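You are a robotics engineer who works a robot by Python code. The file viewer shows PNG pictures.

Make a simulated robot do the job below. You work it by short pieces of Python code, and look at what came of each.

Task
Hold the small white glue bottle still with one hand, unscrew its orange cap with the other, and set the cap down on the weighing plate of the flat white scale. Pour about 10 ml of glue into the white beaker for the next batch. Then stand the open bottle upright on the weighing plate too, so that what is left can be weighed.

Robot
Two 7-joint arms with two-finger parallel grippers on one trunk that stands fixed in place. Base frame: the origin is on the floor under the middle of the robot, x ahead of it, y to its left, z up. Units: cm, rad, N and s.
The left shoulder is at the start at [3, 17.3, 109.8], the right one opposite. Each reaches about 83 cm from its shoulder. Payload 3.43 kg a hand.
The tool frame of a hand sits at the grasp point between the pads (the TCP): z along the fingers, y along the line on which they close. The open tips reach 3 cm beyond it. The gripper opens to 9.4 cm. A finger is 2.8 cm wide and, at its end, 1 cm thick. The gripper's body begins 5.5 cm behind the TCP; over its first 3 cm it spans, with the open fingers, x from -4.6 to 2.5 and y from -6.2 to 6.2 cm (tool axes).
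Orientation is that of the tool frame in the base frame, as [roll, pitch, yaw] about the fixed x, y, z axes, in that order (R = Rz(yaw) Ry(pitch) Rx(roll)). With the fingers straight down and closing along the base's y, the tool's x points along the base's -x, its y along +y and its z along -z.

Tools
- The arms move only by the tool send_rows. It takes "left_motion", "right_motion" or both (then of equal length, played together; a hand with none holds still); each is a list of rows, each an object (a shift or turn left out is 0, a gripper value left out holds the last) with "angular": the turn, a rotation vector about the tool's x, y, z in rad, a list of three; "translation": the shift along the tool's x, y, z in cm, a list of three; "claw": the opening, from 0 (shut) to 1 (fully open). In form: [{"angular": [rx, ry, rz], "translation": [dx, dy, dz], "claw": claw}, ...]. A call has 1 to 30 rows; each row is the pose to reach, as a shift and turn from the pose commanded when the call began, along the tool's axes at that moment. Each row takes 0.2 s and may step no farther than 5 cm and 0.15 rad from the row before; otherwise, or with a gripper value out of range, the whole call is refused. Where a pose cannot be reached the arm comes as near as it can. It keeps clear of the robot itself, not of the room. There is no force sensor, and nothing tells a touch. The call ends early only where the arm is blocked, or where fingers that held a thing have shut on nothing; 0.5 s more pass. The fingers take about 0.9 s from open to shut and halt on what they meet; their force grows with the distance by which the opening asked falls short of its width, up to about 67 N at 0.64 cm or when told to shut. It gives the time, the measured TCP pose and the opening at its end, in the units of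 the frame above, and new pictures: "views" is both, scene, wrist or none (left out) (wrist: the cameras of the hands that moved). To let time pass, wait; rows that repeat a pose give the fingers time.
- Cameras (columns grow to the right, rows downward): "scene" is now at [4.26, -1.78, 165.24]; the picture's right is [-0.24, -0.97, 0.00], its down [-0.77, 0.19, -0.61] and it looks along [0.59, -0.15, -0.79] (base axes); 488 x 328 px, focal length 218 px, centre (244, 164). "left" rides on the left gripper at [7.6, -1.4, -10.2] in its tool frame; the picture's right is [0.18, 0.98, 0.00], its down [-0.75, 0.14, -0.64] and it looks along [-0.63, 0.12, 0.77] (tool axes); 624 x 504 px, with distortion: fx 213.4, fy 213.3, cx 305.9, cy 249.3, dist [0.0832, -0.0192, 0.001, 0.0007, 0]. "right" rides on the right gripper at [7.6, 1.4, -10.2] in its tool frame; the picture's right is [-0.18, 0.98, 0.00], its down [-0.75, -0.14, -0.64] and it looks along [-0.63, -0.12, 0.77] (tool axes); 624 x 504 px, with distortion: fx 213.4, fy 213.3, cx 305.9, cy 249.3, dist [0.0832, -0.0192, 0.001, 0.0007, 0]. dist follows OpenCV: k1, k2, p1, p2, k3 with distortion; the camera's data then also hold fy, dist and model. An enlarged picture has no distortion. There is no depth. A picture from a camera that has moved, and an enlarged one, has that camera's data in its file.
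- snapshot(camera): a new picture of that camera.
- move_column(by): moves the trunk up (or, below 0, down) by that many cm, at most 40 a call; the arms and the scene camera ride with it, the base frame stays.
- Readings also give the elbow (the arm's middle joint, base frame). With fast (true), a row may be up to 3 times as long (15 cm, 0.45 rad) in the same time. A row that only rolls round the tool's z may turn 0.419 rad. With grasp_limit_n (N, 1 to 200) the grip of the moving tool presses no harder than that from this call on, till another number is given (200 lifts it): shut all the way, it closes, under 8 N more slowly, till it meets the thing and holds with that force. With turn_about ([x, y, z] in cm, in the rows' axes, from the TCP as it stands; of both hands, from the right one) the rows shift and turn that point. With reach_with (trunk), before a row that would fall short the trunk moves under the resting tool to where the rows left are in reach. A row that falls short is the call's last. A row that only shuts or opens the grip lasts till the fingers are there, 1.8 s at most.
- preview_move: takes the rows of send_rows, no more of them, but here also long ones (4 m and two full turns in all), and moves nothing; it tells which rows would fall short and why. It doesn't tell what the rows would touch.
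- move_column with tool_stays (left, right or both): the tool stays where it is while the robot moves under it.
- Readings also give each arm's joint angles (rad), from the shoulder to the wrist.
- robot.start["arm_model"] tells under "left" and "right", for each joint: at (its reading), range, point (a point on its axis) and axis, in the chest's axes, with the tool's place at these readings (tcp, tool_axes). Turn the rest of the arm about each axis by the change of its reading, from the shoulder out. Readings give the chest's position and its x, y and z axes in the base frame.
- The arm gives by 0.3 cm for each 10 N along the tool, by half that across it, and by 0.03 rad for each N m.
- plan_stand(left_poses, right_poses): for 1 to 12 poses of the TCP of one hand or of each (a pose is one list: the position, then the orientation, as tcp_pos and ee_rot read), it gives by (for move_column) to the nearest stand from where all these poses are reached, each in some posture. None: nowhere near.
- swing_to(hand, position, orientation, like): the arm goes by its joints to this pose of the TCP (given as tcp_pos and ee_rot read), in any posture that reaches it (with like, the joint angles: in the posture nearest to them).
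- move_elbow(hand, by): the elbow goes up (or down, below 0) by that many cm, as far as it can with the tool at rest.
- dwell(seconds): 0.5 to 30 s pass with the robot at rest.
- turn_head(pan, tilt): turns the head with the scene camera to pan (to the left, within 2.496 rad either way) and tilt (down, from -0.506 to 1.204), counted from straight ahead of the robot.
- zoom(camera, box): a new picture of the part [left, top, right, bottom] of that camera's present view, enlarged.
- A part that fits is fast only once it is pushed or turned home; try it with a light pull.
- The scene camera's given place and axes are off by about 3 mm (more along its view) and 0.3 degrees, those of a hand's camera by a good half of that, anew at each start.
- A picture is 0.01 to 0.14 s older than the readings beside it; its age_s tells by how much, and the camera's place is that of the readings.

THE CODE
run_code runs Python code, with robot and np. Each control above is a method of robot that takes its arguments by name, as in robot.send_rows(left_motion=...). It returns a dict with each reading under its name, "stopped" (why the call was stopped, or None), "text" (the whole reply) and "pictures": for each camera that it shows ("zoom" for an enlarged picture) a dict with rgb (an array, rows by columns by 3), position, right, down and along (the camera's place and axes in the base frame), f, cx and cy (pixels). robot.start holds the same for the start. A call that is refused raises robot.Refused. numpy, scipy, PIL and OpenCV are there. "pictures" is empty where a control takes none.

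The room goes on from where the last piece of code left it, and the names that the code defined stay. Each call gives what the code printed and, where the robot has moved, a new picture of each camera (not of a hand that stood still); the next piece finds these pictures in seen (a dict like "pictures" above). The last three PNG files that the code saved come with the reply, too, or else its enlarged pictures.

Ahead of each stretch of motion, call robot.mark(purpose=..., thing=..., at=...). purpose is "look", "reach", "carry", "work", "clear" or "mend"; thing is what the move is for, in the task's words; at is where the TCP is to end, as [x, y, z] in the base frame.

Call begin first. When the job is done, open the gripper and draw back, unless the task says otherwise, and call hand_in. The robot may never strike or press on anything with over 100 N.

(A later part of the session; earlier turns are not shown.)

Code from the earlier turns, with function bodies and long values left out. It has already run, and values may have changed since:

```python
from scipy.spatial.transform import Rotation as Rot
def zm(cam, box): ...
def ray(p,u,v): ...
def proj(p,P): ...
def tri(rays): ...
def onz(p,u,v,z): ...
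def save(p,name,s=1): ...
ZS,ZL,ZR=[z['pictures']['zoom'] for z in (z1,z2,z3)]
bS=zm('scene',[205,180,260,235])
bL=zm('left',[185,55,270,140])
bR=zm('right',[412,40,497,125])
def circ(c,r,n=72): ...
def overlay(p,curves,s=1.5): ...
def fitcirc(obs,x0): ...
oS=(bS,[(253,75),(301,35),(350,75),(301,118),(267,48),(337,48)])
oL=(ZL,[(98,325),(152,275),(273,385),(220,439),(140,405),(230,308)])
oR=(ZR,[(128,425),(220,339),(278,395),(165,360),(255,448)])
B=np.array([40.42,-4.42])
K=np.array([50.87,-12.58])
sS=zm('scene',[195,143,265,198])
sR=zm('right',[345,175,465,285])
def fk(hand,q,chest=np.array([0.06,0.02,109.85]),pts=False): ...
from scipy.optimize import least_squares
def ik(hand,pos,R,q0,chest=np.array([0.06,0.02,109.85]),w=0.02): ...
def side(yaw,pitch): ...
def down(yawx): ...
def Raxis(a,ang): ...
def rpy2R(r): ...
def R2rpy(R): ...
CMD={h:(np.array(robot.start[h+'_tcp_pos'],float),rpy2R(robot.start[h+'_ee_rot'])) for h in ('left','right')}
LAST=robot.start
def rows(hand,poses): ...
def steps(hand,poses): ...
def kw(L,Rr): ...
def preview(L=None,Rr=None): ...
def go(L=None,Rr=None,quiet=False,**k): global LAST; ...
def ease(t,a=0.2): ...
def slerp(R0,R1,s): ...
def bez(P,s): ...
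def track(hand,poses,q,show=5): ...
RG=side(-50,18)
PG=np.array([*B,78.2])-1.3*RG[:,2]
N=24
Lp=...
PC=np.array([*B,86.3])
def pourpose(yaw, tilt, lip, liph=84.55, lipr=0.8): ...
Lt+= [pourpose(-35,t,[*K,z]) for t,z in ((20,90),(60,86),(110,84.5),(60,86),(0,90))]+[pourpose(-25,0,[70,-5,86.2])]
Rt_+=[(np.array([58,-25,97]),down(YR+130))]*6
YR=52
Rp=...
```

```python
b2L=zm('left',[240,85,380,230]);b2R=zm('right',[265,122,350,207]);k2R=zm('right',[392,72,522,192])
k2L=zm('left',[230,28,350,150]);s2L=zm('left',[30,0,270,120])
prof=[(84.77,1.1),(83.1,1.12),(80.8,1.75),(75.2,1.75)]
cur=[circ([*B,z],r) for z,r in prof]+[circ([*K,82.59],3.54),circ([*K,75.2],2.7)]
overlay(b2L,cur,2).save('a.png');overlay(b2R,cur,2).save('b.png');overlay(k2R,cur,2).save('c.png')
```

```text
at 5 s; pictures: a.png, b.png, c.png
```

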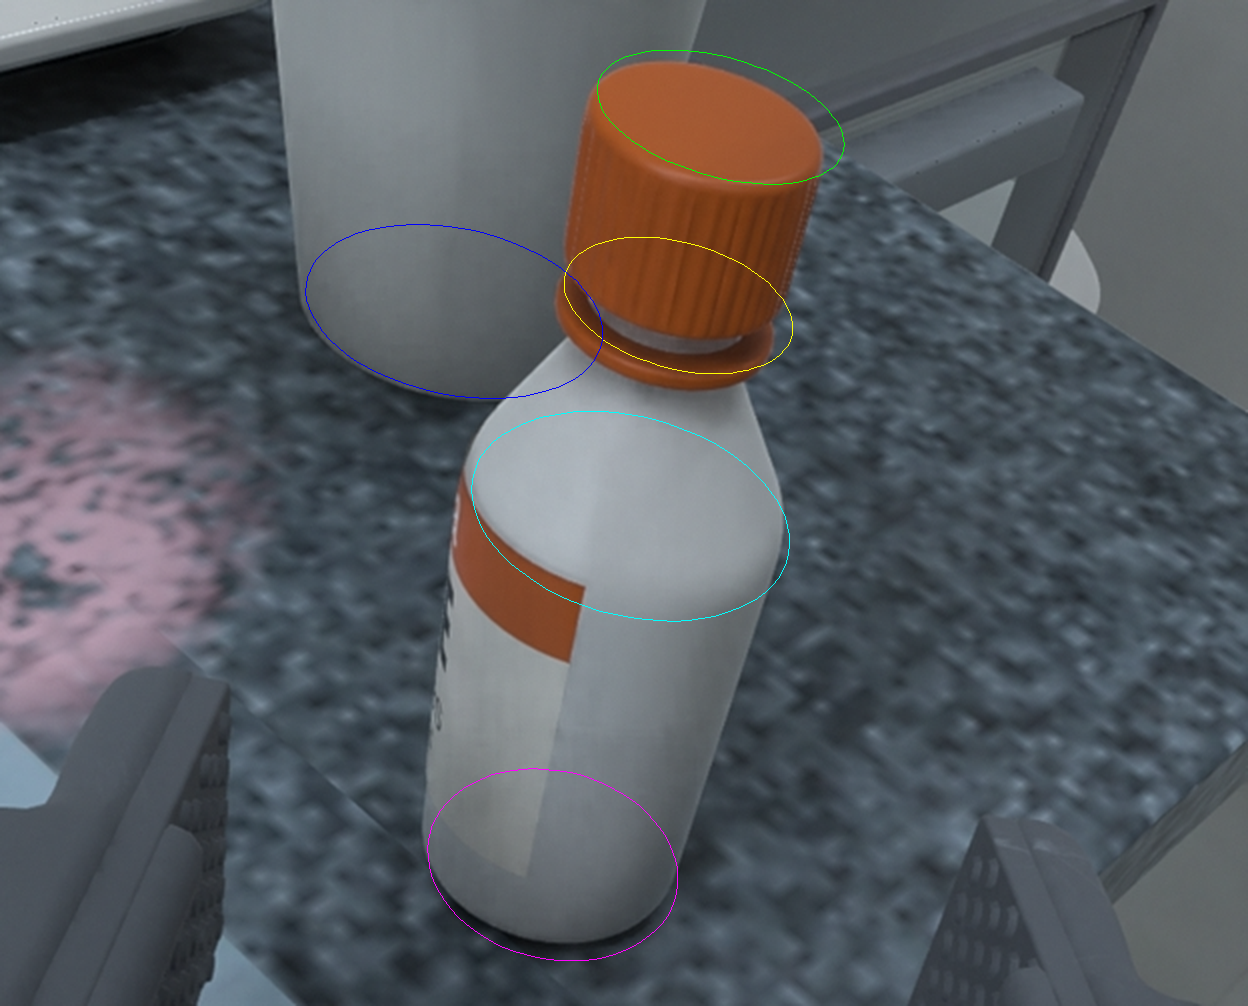

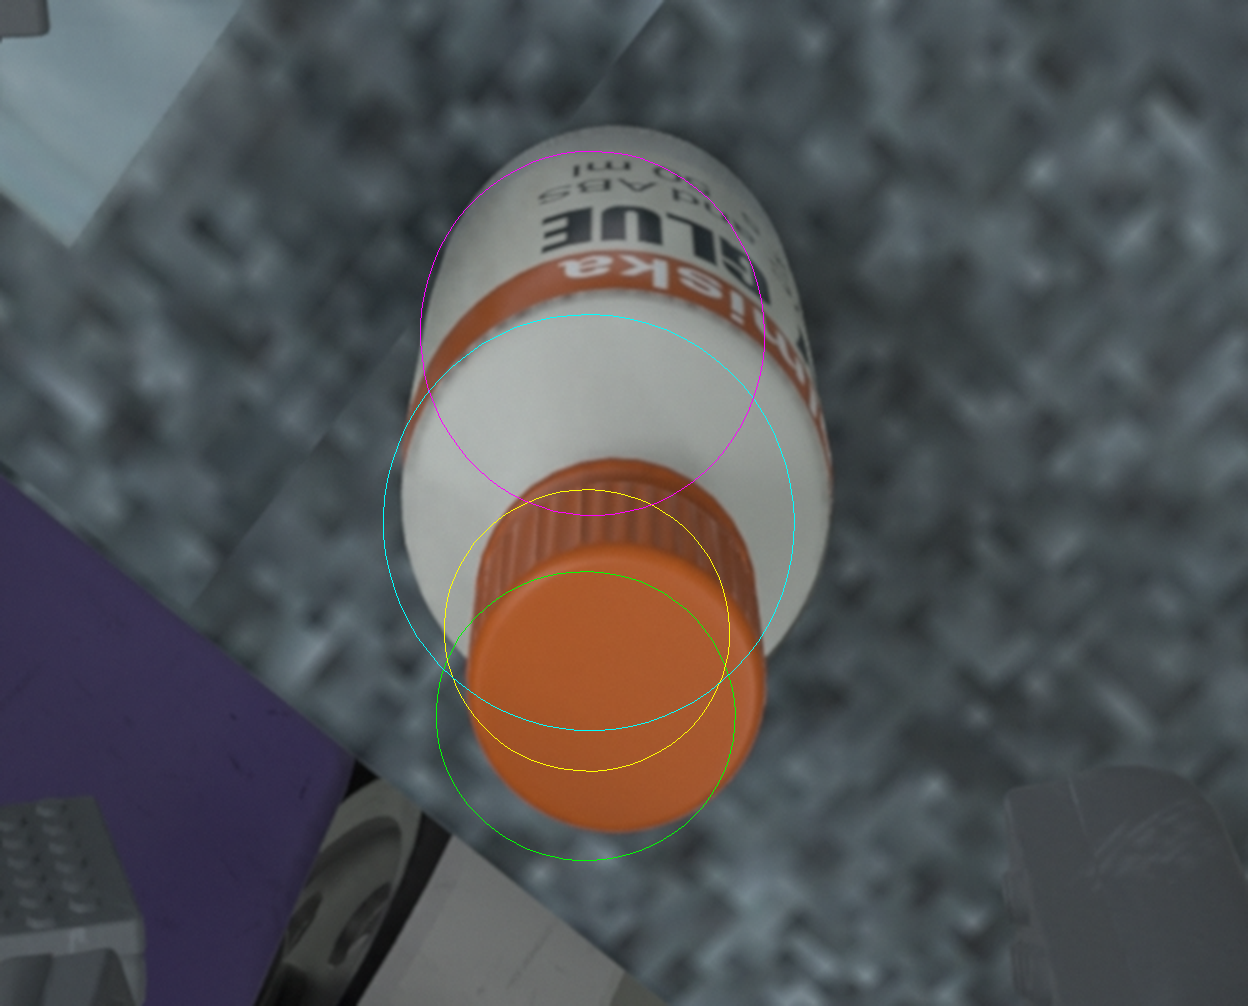

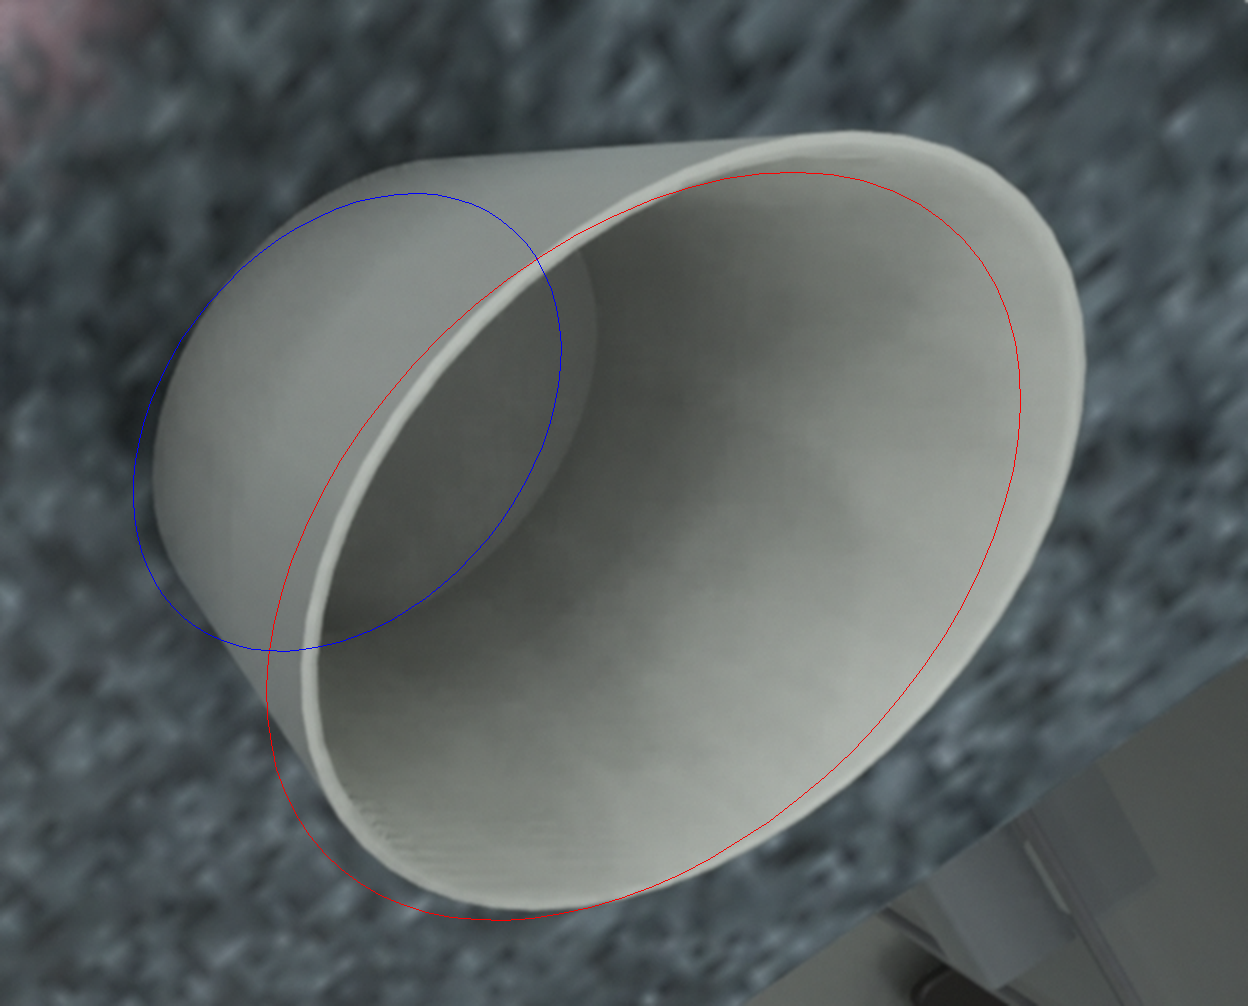

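```python
t2R=zm('right',[495,0,605,80])
save(k2L,'a.png',2);save(s2L,'b.png',2);save(t2R,'c.png',1)
```

```text
at 5 s; pictures: a.png, b.png, c.png
```

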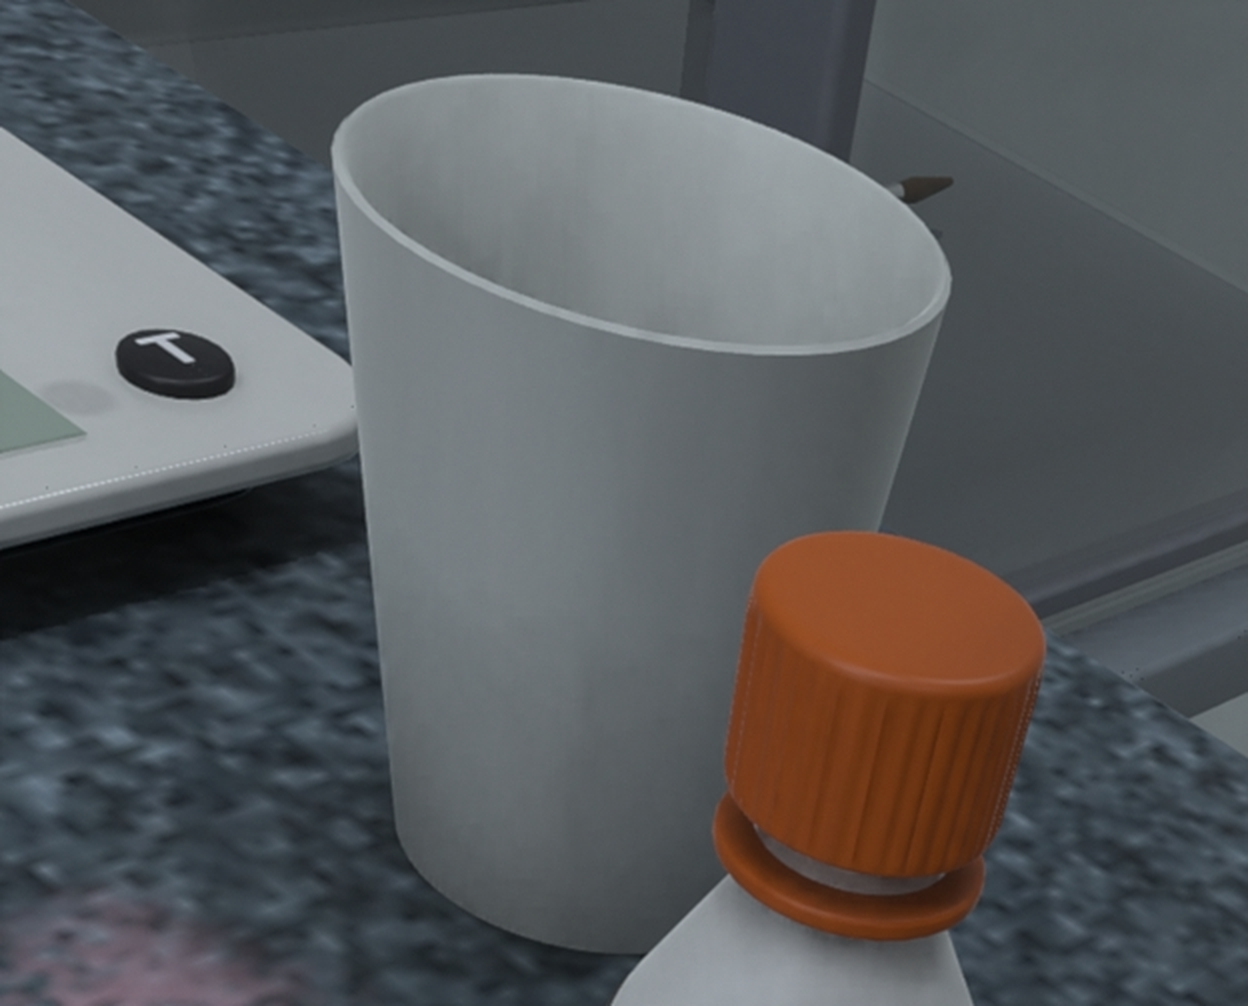

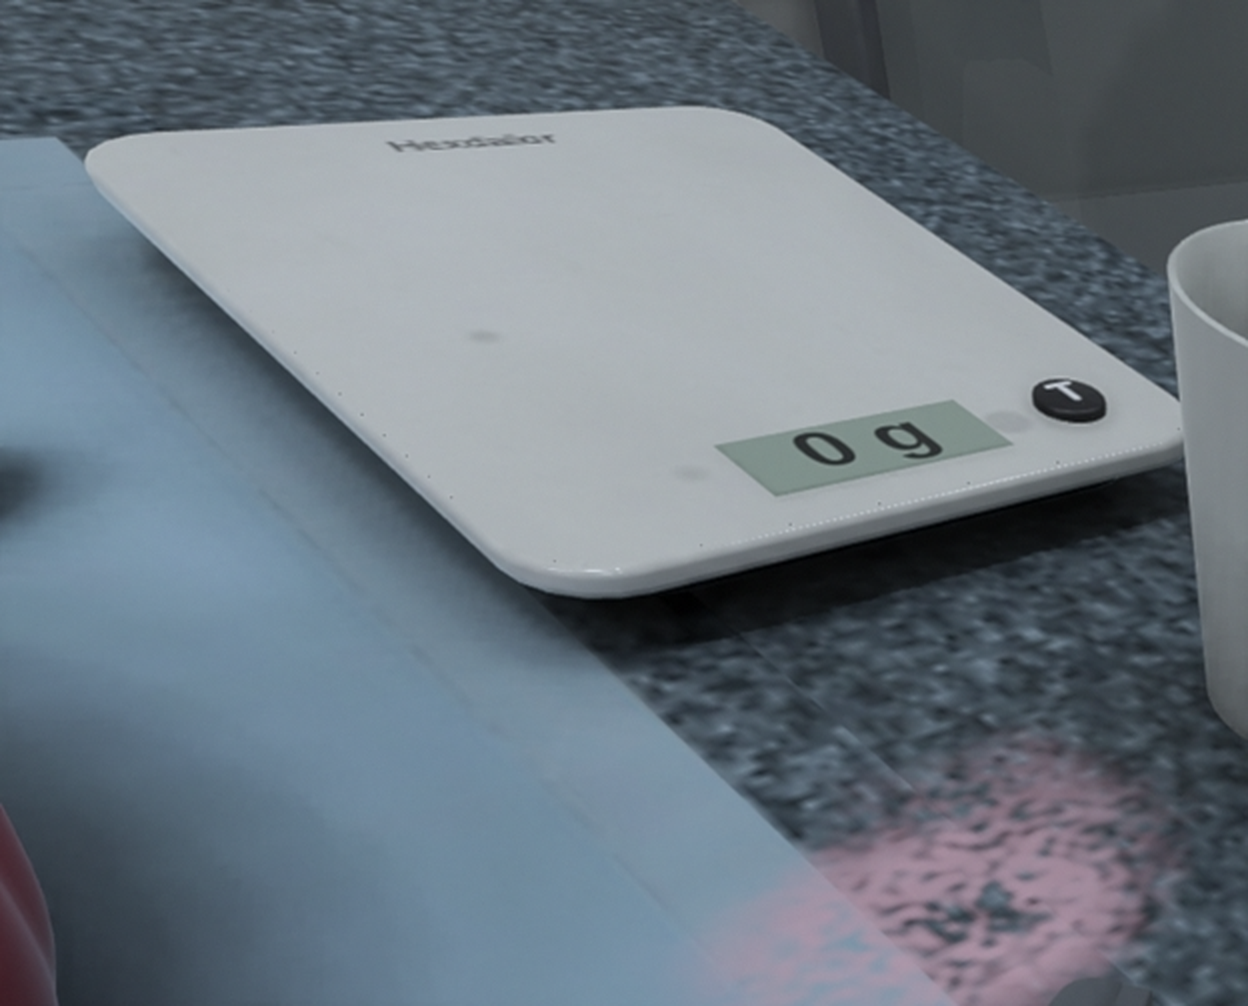

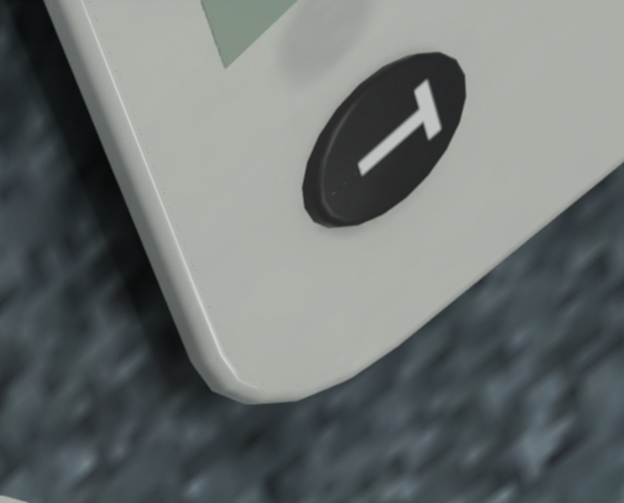

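```python
def h2(pts): return [((u+.5)/2-.5,(v+.5)/2-.5) for u,v in pts]
def adj(p,e):
    q=dict(p);M=np.stack([p['right'],p['down'],p['along']],1)
    M2=M@Rot.from_rotvec(e[3:]).as_matrix()
    q['position']=np.array(p['position'])+M@e[:3];q['right'],q['down'],q['along']=M2.T
    return q
PT={'cap':[('S',0,bS,(217.5,219.5)),('L',0,bL,(236,275)),('R',0,bR,(415,265)),('L',1,k2L,h2([(899,609)])[0]),('R',1,b2R,h2([(617,689)])[0])],
 'mat':[('S',0,ZS,(195,315)),('L',0,bL,(531,121)),('R',0,bR,(424,39)),('R',1,b2R,h2([(72,247)])[0])],
 'dBR':[('S',0,sS,(268,241)),('L',1,k2L,h2([(86,434)])[0]),('R',1,t2R,(226,68))],
 'Tfoot':[('S',0,sS,(296,226)),('L',1,k2L,h2([(189,361)])[0]),('R',1,t2R,(360,170))],
 'dTL':[('S',0,sS,(191,232)),('L',1,s2L,h2([(716,446)])[0])],
 'spot':[('S',0,sS,(157,176)),('L',1,s2L,h2([(484,337)])[0])],
 'logo':[('S',0,sS,(212,71)),('R',0,sR,(241,415)),('L',1,s2L,h2([(550,136)])[0])]}
CI={'rim':[('S',0,*oS),('L',0,*oL),('R',0,*oR),('L',1,k2L,h2([(332,152),(510,73),(951,275),(780,355),(560,316),(750,117)])),('R',1,k2R,h2([(302,690),(850,130),(1085,360),(540,910),(537,260),(900,728)]))]}
def BA(PT,CI):
    shots=sorted({(o[0],o[1]) for v in list(PT.values())+list(CI.values()) for o in v});cams='SLR'
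    x0=np.r_[np.zeros(18+6*len(shots)),np.concatenate([tri([ray(o[2],*o[3]) for o in v])[0] for v in PT.values()]),np.concatenate([[50.9,-12.6,82.6,3.54] for v in CI])]
    def unpack(x):
        E={c:x[6*i:6*i+6] for i,c in enumerate(cams)};S={s:x[18+6*i:24+6*i] for i,s in enumerate(shots)};k=18+6*len(shots)
        P={n:x[k+3*i:k+3*i+3] for i,n in enumerate(PT)};k+=3*len(PT)
        C={n:x[k+4*i:k+4*i+4] for i,n in enumerate(CI)};return E,S,P,C
    def f(x):
        E,S,P,C=unpack(x);r=[]
        for c in cams: r+=list(E[c]/np.array([.3,.3,.5,.005,.005,.005])/(1 if c=='S' else .55))
        for s in shots: r+=list(S[s]/np.array([.05]*3+[.002]*3))
        for n,v in PT.items():
            for c,k,p,uv in v: r+=list((proj(adj(p,E[c]+S[c,k]),P[n])[0]-uv)/1.5)
        for n,v in CI.items():
            for c,k,p,uvs in v:
                q=adj(p,E[c]+S[c,k])
                for uv in uvs:
                    X=onz(q,*uv,C[n][2]);r.append((np.hypot(*(X[:2]-C[n][:2]))-C[n][3])/0.07)
        return r
    s=least_squares(f,x0,loss='soft_l1',f_scale=2);print('cost',s.cost);return unpack(s.x)
E,S,P,C=BA(PT,CI)
for d in (E,S,P,C):
    for k_,v in d.items(): print(k_,v)
```

```text
cost 10.5889544166825
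S [-0.001  0.127 -0.123  0.001  0.003  0.001]
L [ 0.072  0.014  0.01  -0.002 -0.002 -0.001]
R [-0.044 -0.016  0.406  0.001 -0.     0.001]
('L', 0) [ 0.002  0.009 -0.002 -0.    -0.    -0.001]
('L', 1) [ 0.004 -0.008  0.002 -0.001 -0.001 -0.   ]
('R', 0) [ 0.002  0.004 -0.001  0.001  0.     0.001]
('R', 1) [-0.006 -0.005  0.012  0.    -0.    -0.   ]
('S', 0) [-0.     0.003 -0.001  0.     0.     0.   ]
cap [40.576 -4.504 84.539]
mat [37.519 -0.032 74.948]
dBR [ 60.272 -11.029  76.73 ]
Tfoot [ 61.055 -13.515  76.994]
dTL [62.506 -5.084 76.78 ]
spot [68.739 -3.314 76.702]
logo [78.871 -9.893 76.785]
rim [ 51.053 -12.724  82.418   3.566]
at 5 s; pictures: none, as the robot has not moved
```

```python
B=P['cap'][:2].copy();K=C['rim'][:2].copy()
prof=[(84.5,1.08),(83.1,1.1),(82.8,1.12),(80.6,1.8),(75.15,1.75)]
cur=[circ([*B,z],r) for z,r in prof]+[circ([*K,82.42],3.566),circ([*K,75.05],2.75),circ([*K,75.4],2.65)]
overlay(adj(b2L,E['L']+S['L',1]),cur,2).save('a.png');overlay(adj(b2R,E['R']+S['R',1]),cur,2).save('b.png');overlay(adj(k2R,E['R']+S['R',1]),cur,2).save('c.png')
```

```text
at 5 s; pictures: a.png, b.png, c.png
```

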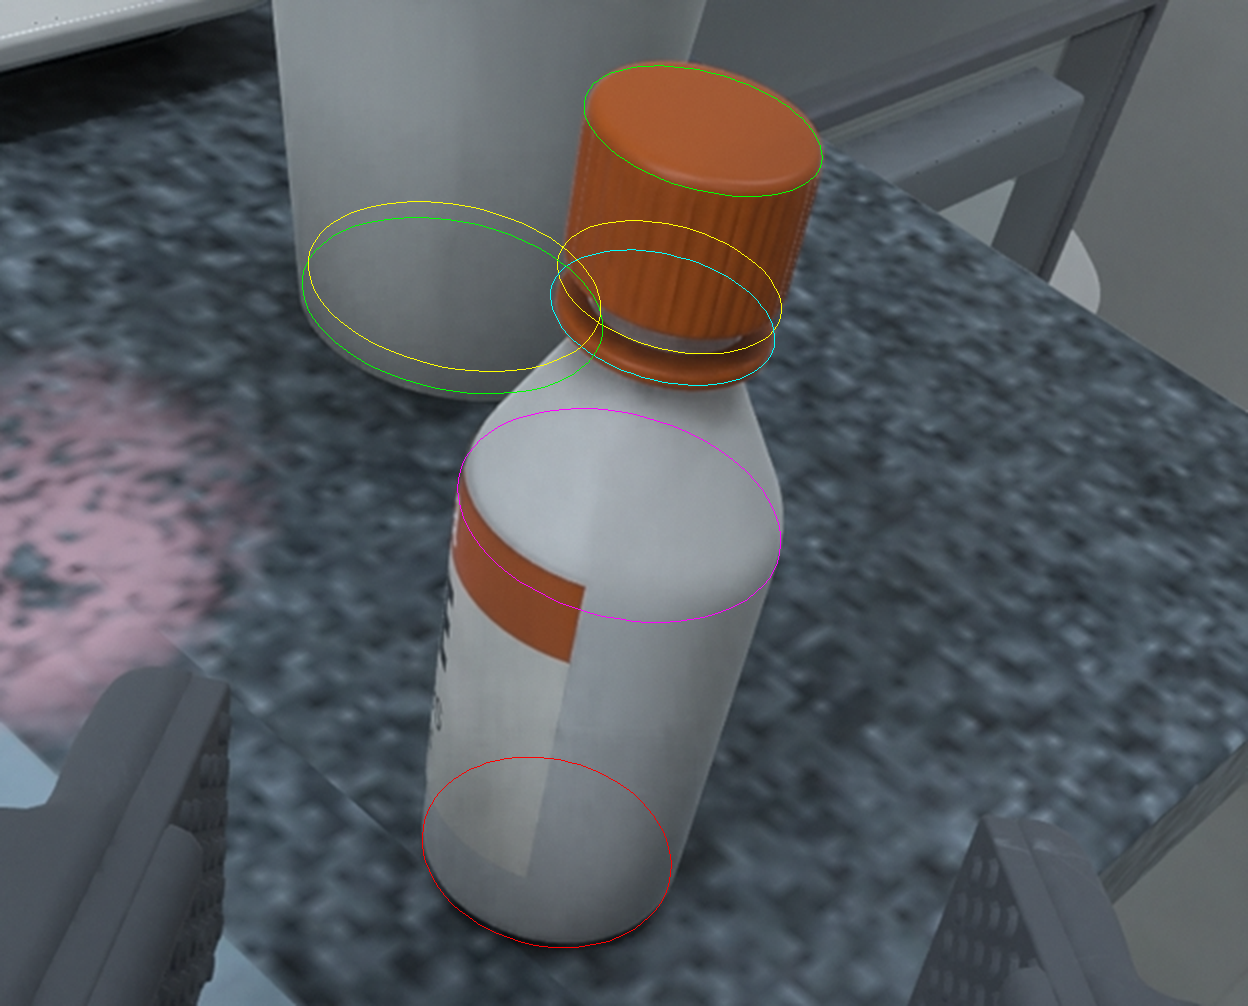

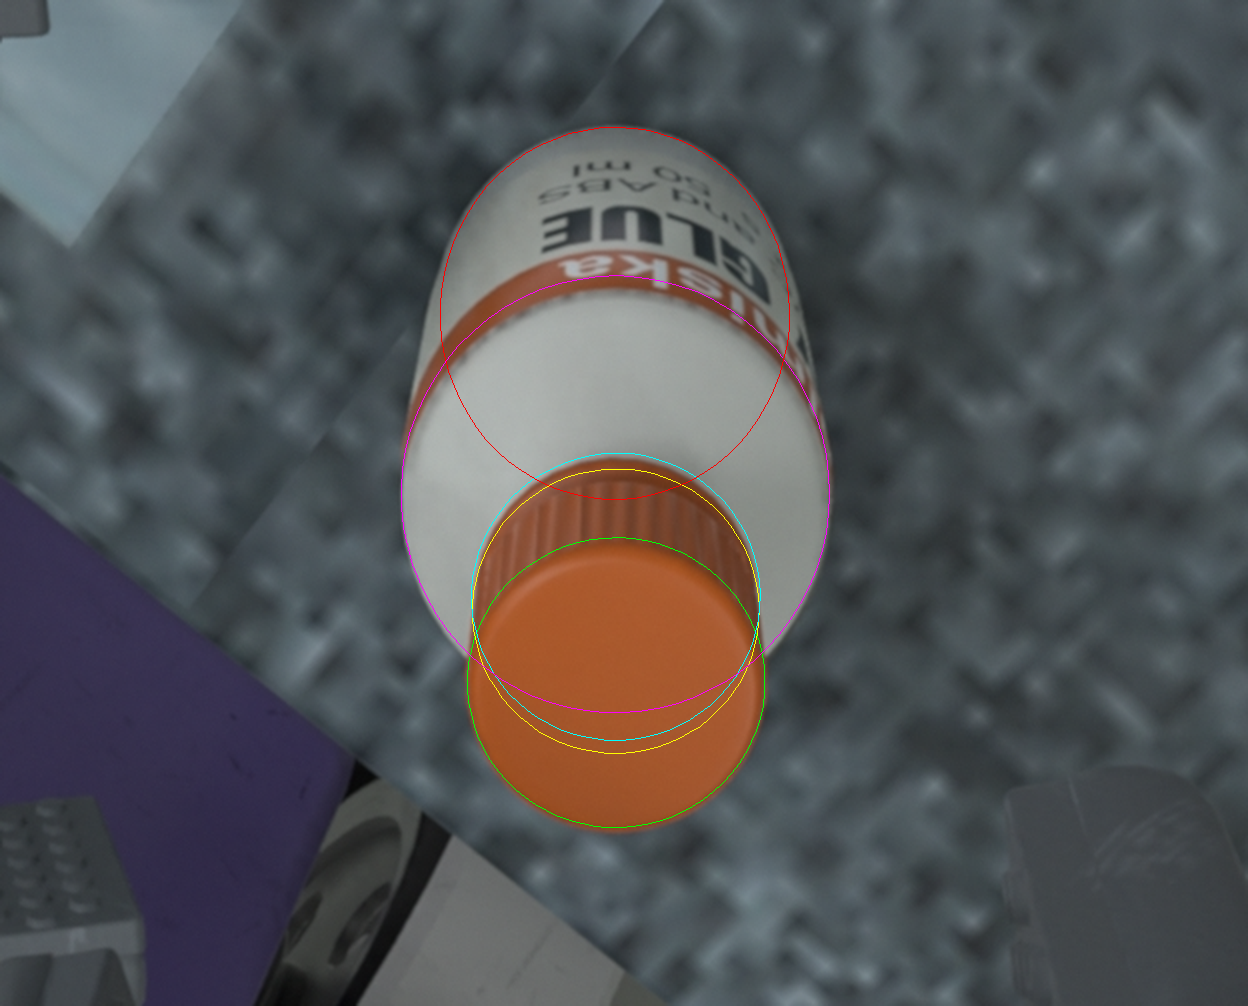

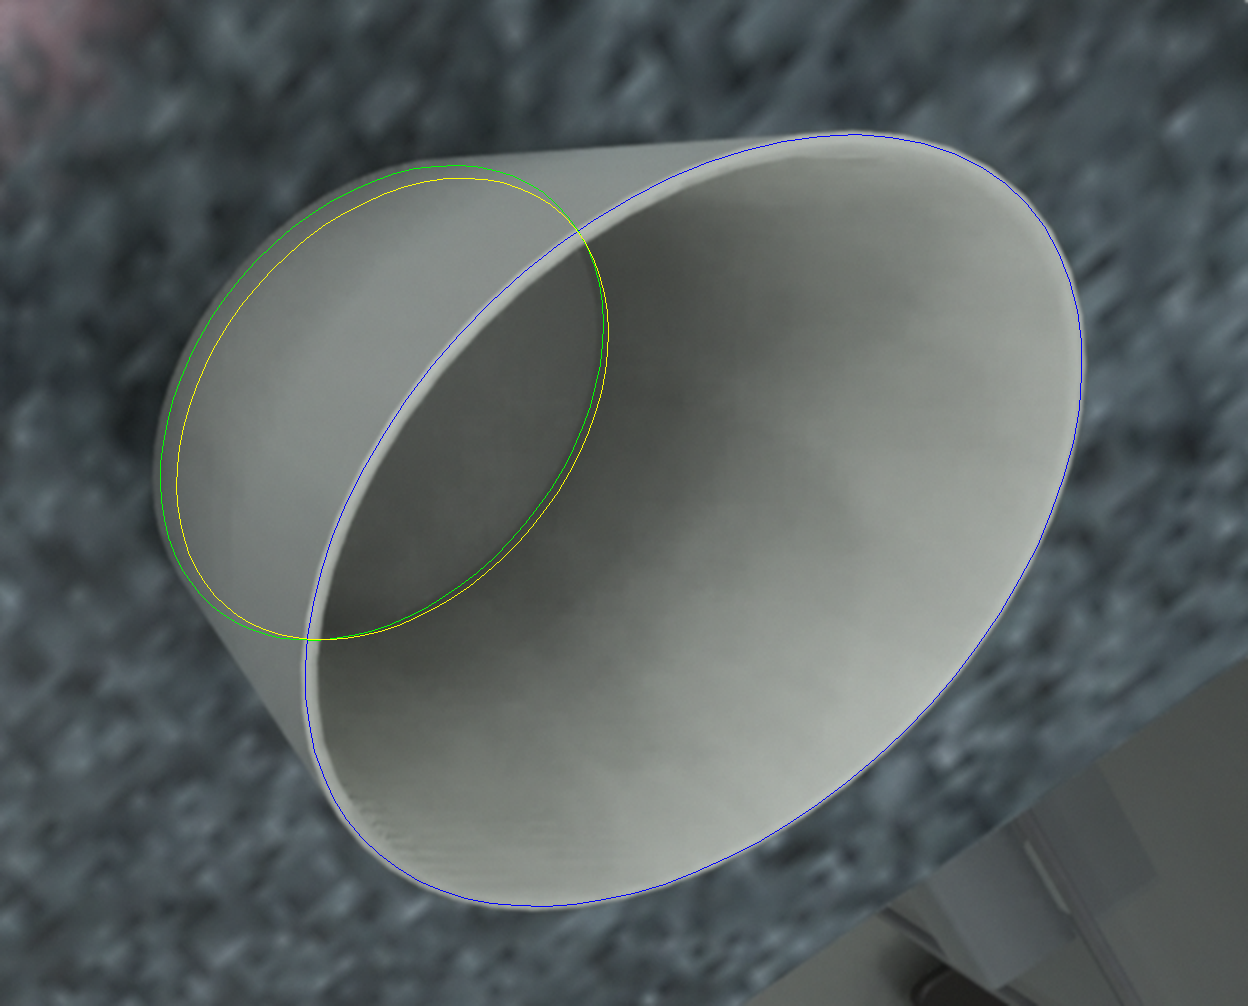

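```python
PG=np.array([*B,78.15])-1.2*RG[:,2]
p0=CMD['left'][0]
n=6
Lp=[(p0+(PG-p0)*ease((i+1)/n,0.3),RG,0.75-0.17*(i+1)/n) for i in range(n)]+[(PG,RG,0.0)]
robot.mark(purpose='reach',thing='small white glue bottle',at=PG.tolist())
r=go(Lp,None,grasp_limit_n=40)
b3L=zm('left',[235,95,395,285]);b3R=zm('right',[255,112,360,217])
cur=[circ([*B,z],r) for z,r in prof]
overlay(adj(b3L,E['L']),cur,1.5).save('a.png');overlay(adj(b3R,E['R']+S['R',1]),cur,1.5).save('b.png')
```

```text
clock: 7.8
left_tcp_pos: [39.81, -3.67, 78.66]
left_ee_rot: [-3.141, -1.263, -0.872]
left_opening: 3.56
left_joint angles: [1.333, 2.007, 0.862, 2.169, 0.061, -0.445, 0.606]
left_elbow: [12.05, 37.28, 86.18]
right_tcp_pos: [40.42, -4.5, 92.99]
right_ee_rot: [-3.14, 0.0, 0.905]
right_opening: 4.69
right_joint angles: [-0.63, 0.682, -0.36, 1.993, -0.18, 0.621, 2.723]
right_elbow: [22.1, -13.36, 135.74]
left joints allow a turn about the tool's z of: [6.283, -2.618]
trunk travel left (down, up): [-21.5, 19.5]
chest position: [0.06, 0.02, 109.87]
chest axes: [[1.0, 0.0, 0.0], [0.0, 1.0, 0.0], [0.0, 0.0, 1.0]]
head pan, tilt: [-0.241, 0.913]
left err [-0.033 -0.04   0.139] [-0.005 -0.004  0.001]
right err [ 0.   -0.08 -0.01] [ 0.001  0.001 -0.003]
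at 8 s; pictures: scene, left, a.png, b.png
```

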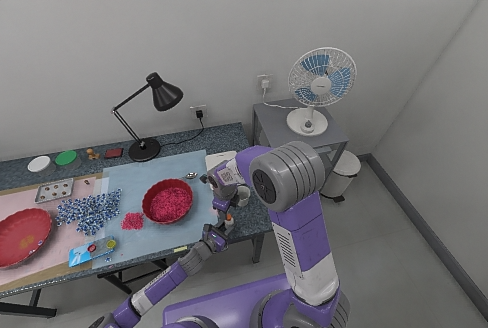

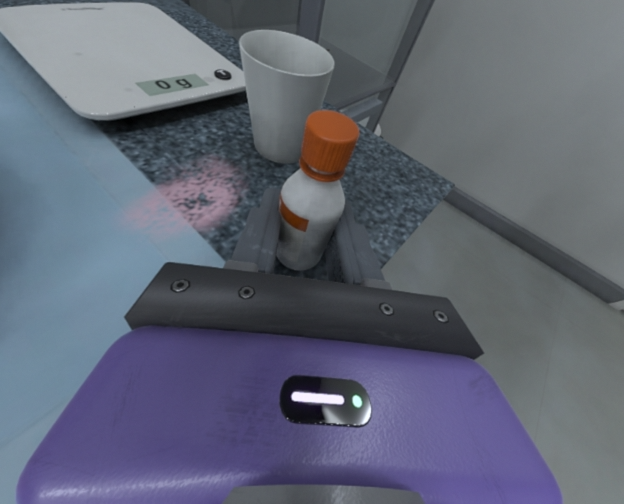

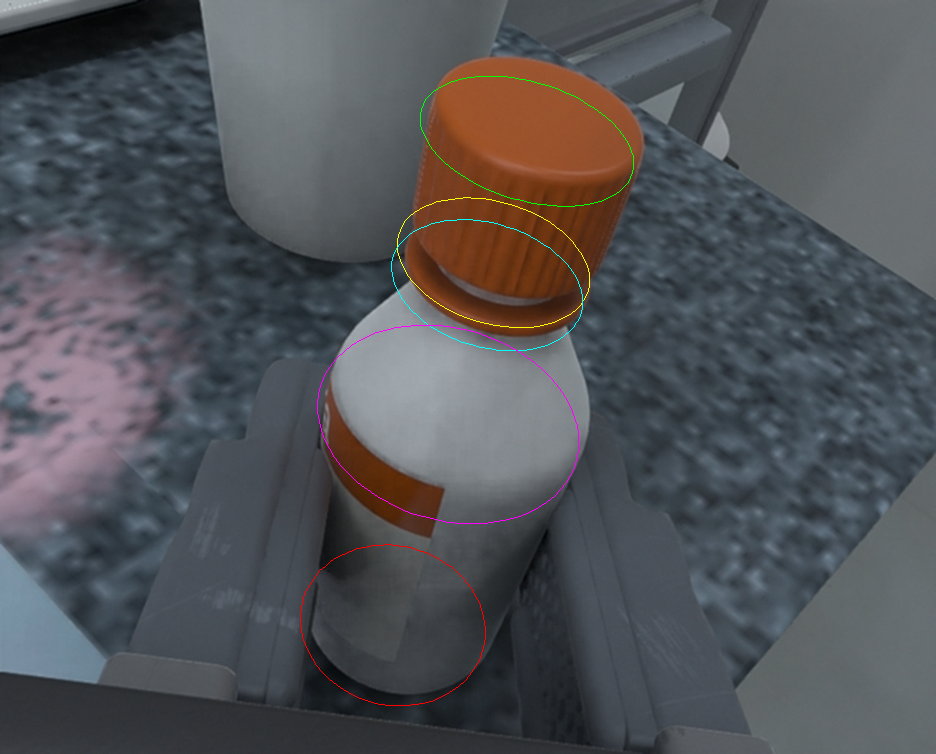

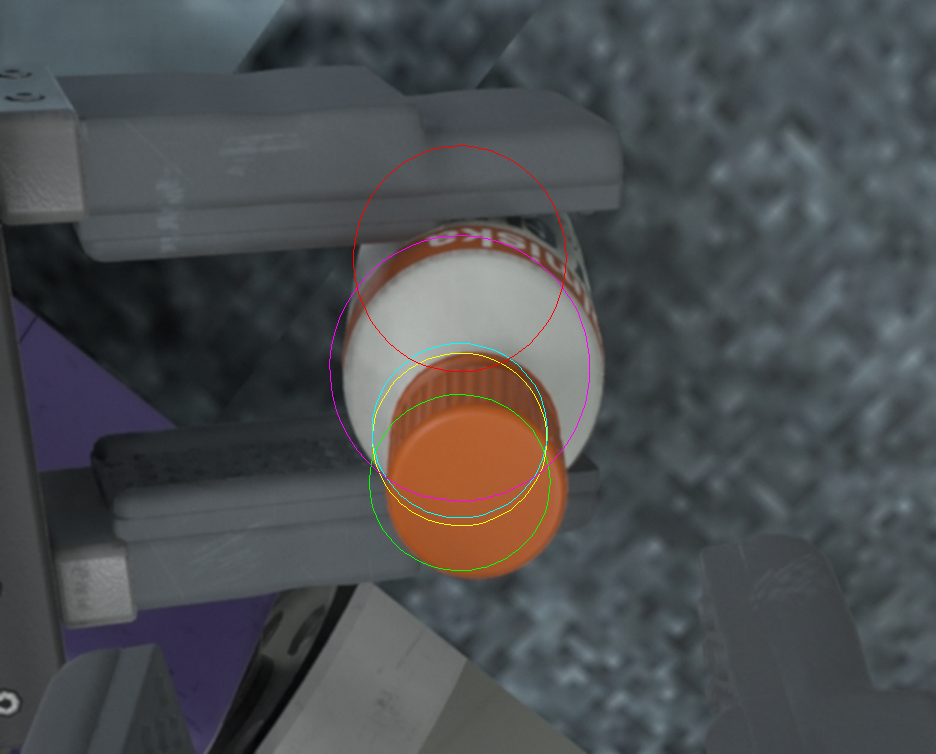

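```python
def hs(uv,s): return ((uv[0]+.5)/s-.5,(uv[1]+.5)/s-.5)
capP,res=tri([ray(adj(b3L,E['L']),*hs((538,117),1.5)),ray(adj(b3R,E['R']+S['R',1]),*hs((477,494),1.5))])
print(capP,res)
B2=capP[:2].copy()
assert np.linalg.norm(B2-B)<0.4
PC=np.array([*B2,86.35]);p0=CMD['right'][0];Y0=41
n=7
Rp=[(bez([p0,[*B2,90],PC],ease((i+1)/n,0.3)),down(YR+(Y0-YR)*ease((i+1)/n,0.3)),0.5-0.14*(i+1)/n) for i in range(n)]
pv=preview(None,Rp)
robot.mark(purpose='reach',thing='orange cap',at=PC.tolist())
r=go(None,Rp)
b4L=zm('left',[250,50,410,210]);b4R=zm('right',[245,150,365,270])
save(b4L,'a.png',1.5);save(b4R,'b.png',1.5)
```

```text
[40.663 -4.703 84.6  ] [np.float64(0.005479086299766638), np.float64(0.005479086299762396)]
every row is in reach
clock: 10.0
left_tcp_pos: [39.81, -3.67, 78.66]
left_ee_rot: [-3.141, -1.262, -0.872]
left_opening: 3.55
left_joint angles: [1.333, 2.005, 0.862, 2.169, 0.061, -0.445, 0.607]
left_elbow: [12.05, 37.28, 86.18]
right_tcp_pos: [40.63, -4.67, 86.36]
right_ee_rot: [-3.137, 0.003, 0.709]
right_opening: 3.3
right_joint angles: [-0.663, 0.881, -0.473, 1.984, 0.072, 0.456, 2.691]
right_elbow: [25.07, -9.16, 132.06]
right joints allow a turn about the tool's z of: [1.222, -6.283]
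trunk travel left (down, up): [-21.5, 19.5]
chest position: [0.06, 0.02, 109.82]
chest axes: [[1.0, 0.0, 0.0], [0.0, 1.0, 0.0], [0.0, 0.0, 1.0]]
head pan, tilt: [-0.241, 0.913]
left err [-0.033 -0.04   0.139] [-0.004 -0.004  0.001]
right err [-0.033  0.033  0.01 ] [ 0.002  0.005 -0.007]
at 10 s; pictures: scene, right, a.png, b.png
```

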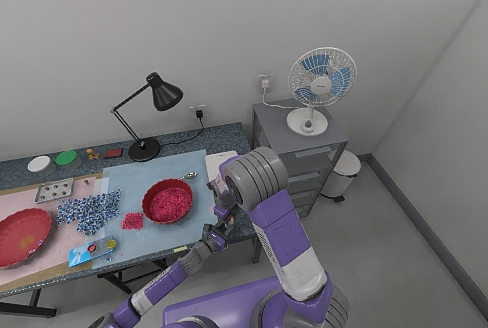

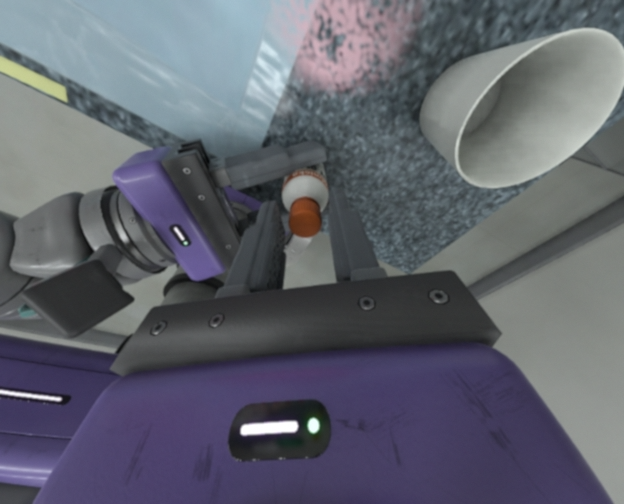

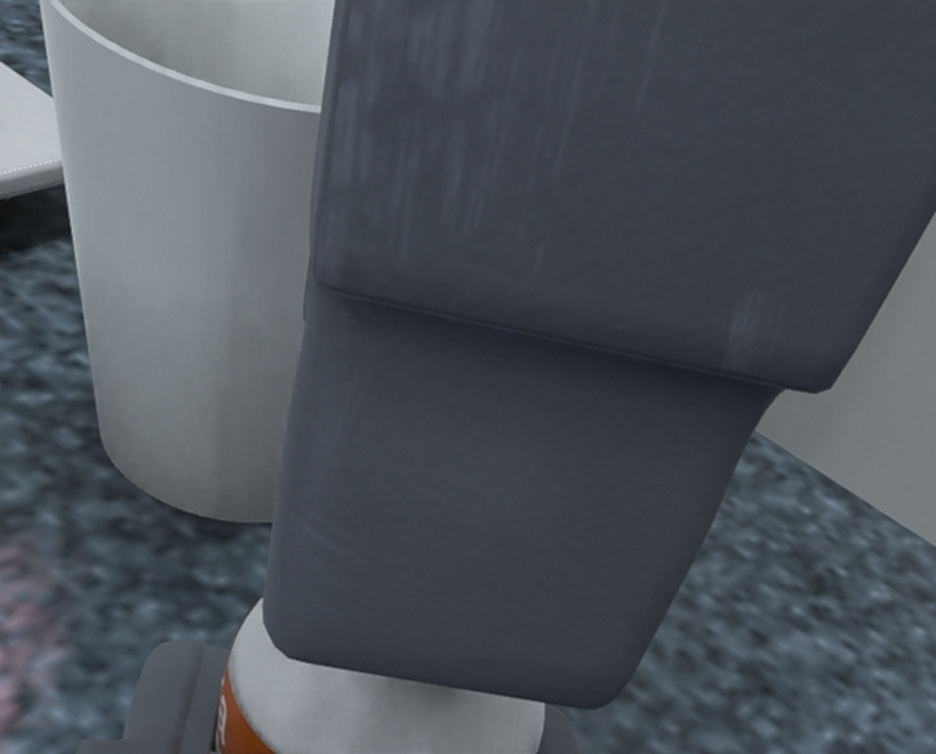

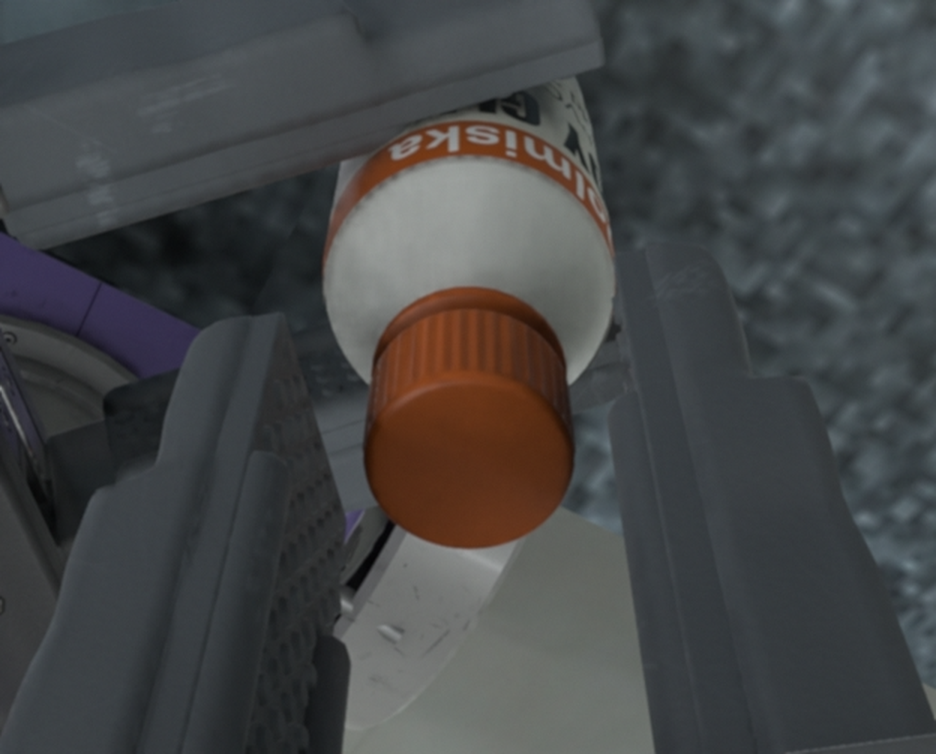

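```python
q=adj(b4R,E['R'])
Rm=rpy2R(LAST['right_ee_rot']);pm=np.array(LAST['right_tcp_pos'])
for uv,z in (((283,313),83.35),((616,251),83.35),((469,463),84.55)):
    print(Rm.T@(onz(q,*hs(uv,1.5),z)-pm))
ql=adj(b4L,E['L'])
for uv in ((285,657),(612,707)):
    o,d=ray(ql,*hs(uv,1.5));o=Rm.T@(o-pm);d=Rm.T@d
    print([ (o+d*(yy-o[1])/d[1]) for yy in (-2.65,-2.5)])
T=[(PC+[0,0,0.25*a/360],down(Y0+a)) for a in np.linspace(15,330,22)]
pv=preview(None,T)
```

```text
[ 1.326 -1.775  3.014]
[1.372 1.709 2.998]
[-0.079 -0.071  1.811]
[array([ 1.236, -2.65 ,  2.88 ]), array([ 1.232, -2.5  ,  3.017])]
[array([-1.288, -2.65 ,  2.827]), array([-1.355, -2.5  ,  2.964])]
right hand would fall short: row 13, 14, 15, 16, 17, 18, 19 (row 13: joint 7 at its end (1 is at the shoulder); short by 0.1 cm and 1.571 rad; another posture of the arm reaches the last pose; with reach_with the robot looks for a place from which the rows are in reach)
at 10 s; pictures: scene
```

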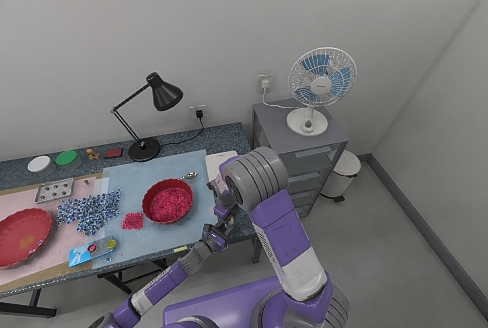

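```python
def turnrows(total,n,rise):
    return [{'angular':[0,0,-total*ease((i+1)/n,0.15)],'translation':[0,0,-rise*ease((i+1)/n,0.15)]} for i in range(n)]
for tot in (5.6,6.28,7.0):
    print(tot,robot.preview_move(right_motion=turnrows(tot,24,0.25))['text'])
```

```text
5.6 every row is in reach
6.28 every row is in reach
Traceback (most recent call last):
  File "code21", line 5, in <module>
    print(tot,robot.preview_move(right_motion=turnrows(tot,24,0.25))['text'])
              ~~~~~~~~~~~~~~~~~~^^^^^^^^^^^^^^^^^^^^^^^^^^^^^^^^^^^^
Refused: -7.0 is not a number from -6.98132 to 6.98132
at 10 s; pictures: scene
```

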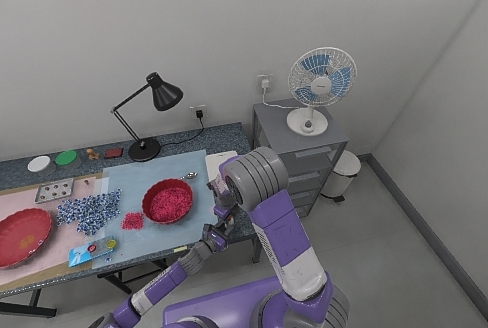

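```python
r=go(None,[(PC,down(Y0),0.0)],grasp_limit_n=45,quiet=True)
print(r['right_opening'],r['right_tcp_pos'],r['left_tcp_pos'])
assert 1.8<r['right_opening']<2.4
robot.mark(purpose='work',thing='orange cap',at=(PC+[0,0,0.22]).tolist())
TOT=5.2
r=robot.send_rows(right_motion=turnrows(TOT,20,0.22));LAST=r
print(r['stopped'],r['text'])
Y1=Y0+np.degrees(TOT);CMD['right']=(PC+[0,0,0.22],down(Y1))
b5L=zm('left',[235,95,395,285]);b5R=zm('right',[245,150,365,270])
save(b5L,'a.png',1.5);save(b5R,'b.png',1.5)
```

```text
2.02 [40.63, -4.67, 86.37] [39.81, -3.68, 78.66]
None clock: 15.3
left_tcp_pos: [39.79, -3.66, 78.67]
left_ee_rot: [3.14, -1.263, -0.87]
left_opening: 3.53
left_joint angles: [1.333, 2.005, 0.862, 2.171, 0.061, -0.445, 0.607]
left_elbow: [12.05, 37.28, 86.18]
right_tcp_pos: [40.66, -4.81, 86.58]
right_ee_rot: [3.14, 0.006, -0.369]
right_opening: 2.02
right_joint angles: [0.164, 0.901, 0.553, 1.983, -1.15, 0.86, -1.538]
right_elbow: [29.97, -25.64, 125.51]
right joints allow a turn about the tool's z of: [6.283, -1.571]
trunk travel left (down, up): [-21.5, 19.5]
chest position: [0.06, -0.09, 109.75]
chest axes: [[1.0, 0.0, 0.0], [0.0, 1.0, 0.0], [0.0, 0.0, 1.0]]
head pan, tilt: [-0.241, 0.913]
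at 15 s; pictures: scene, right, a.png, b.png
```

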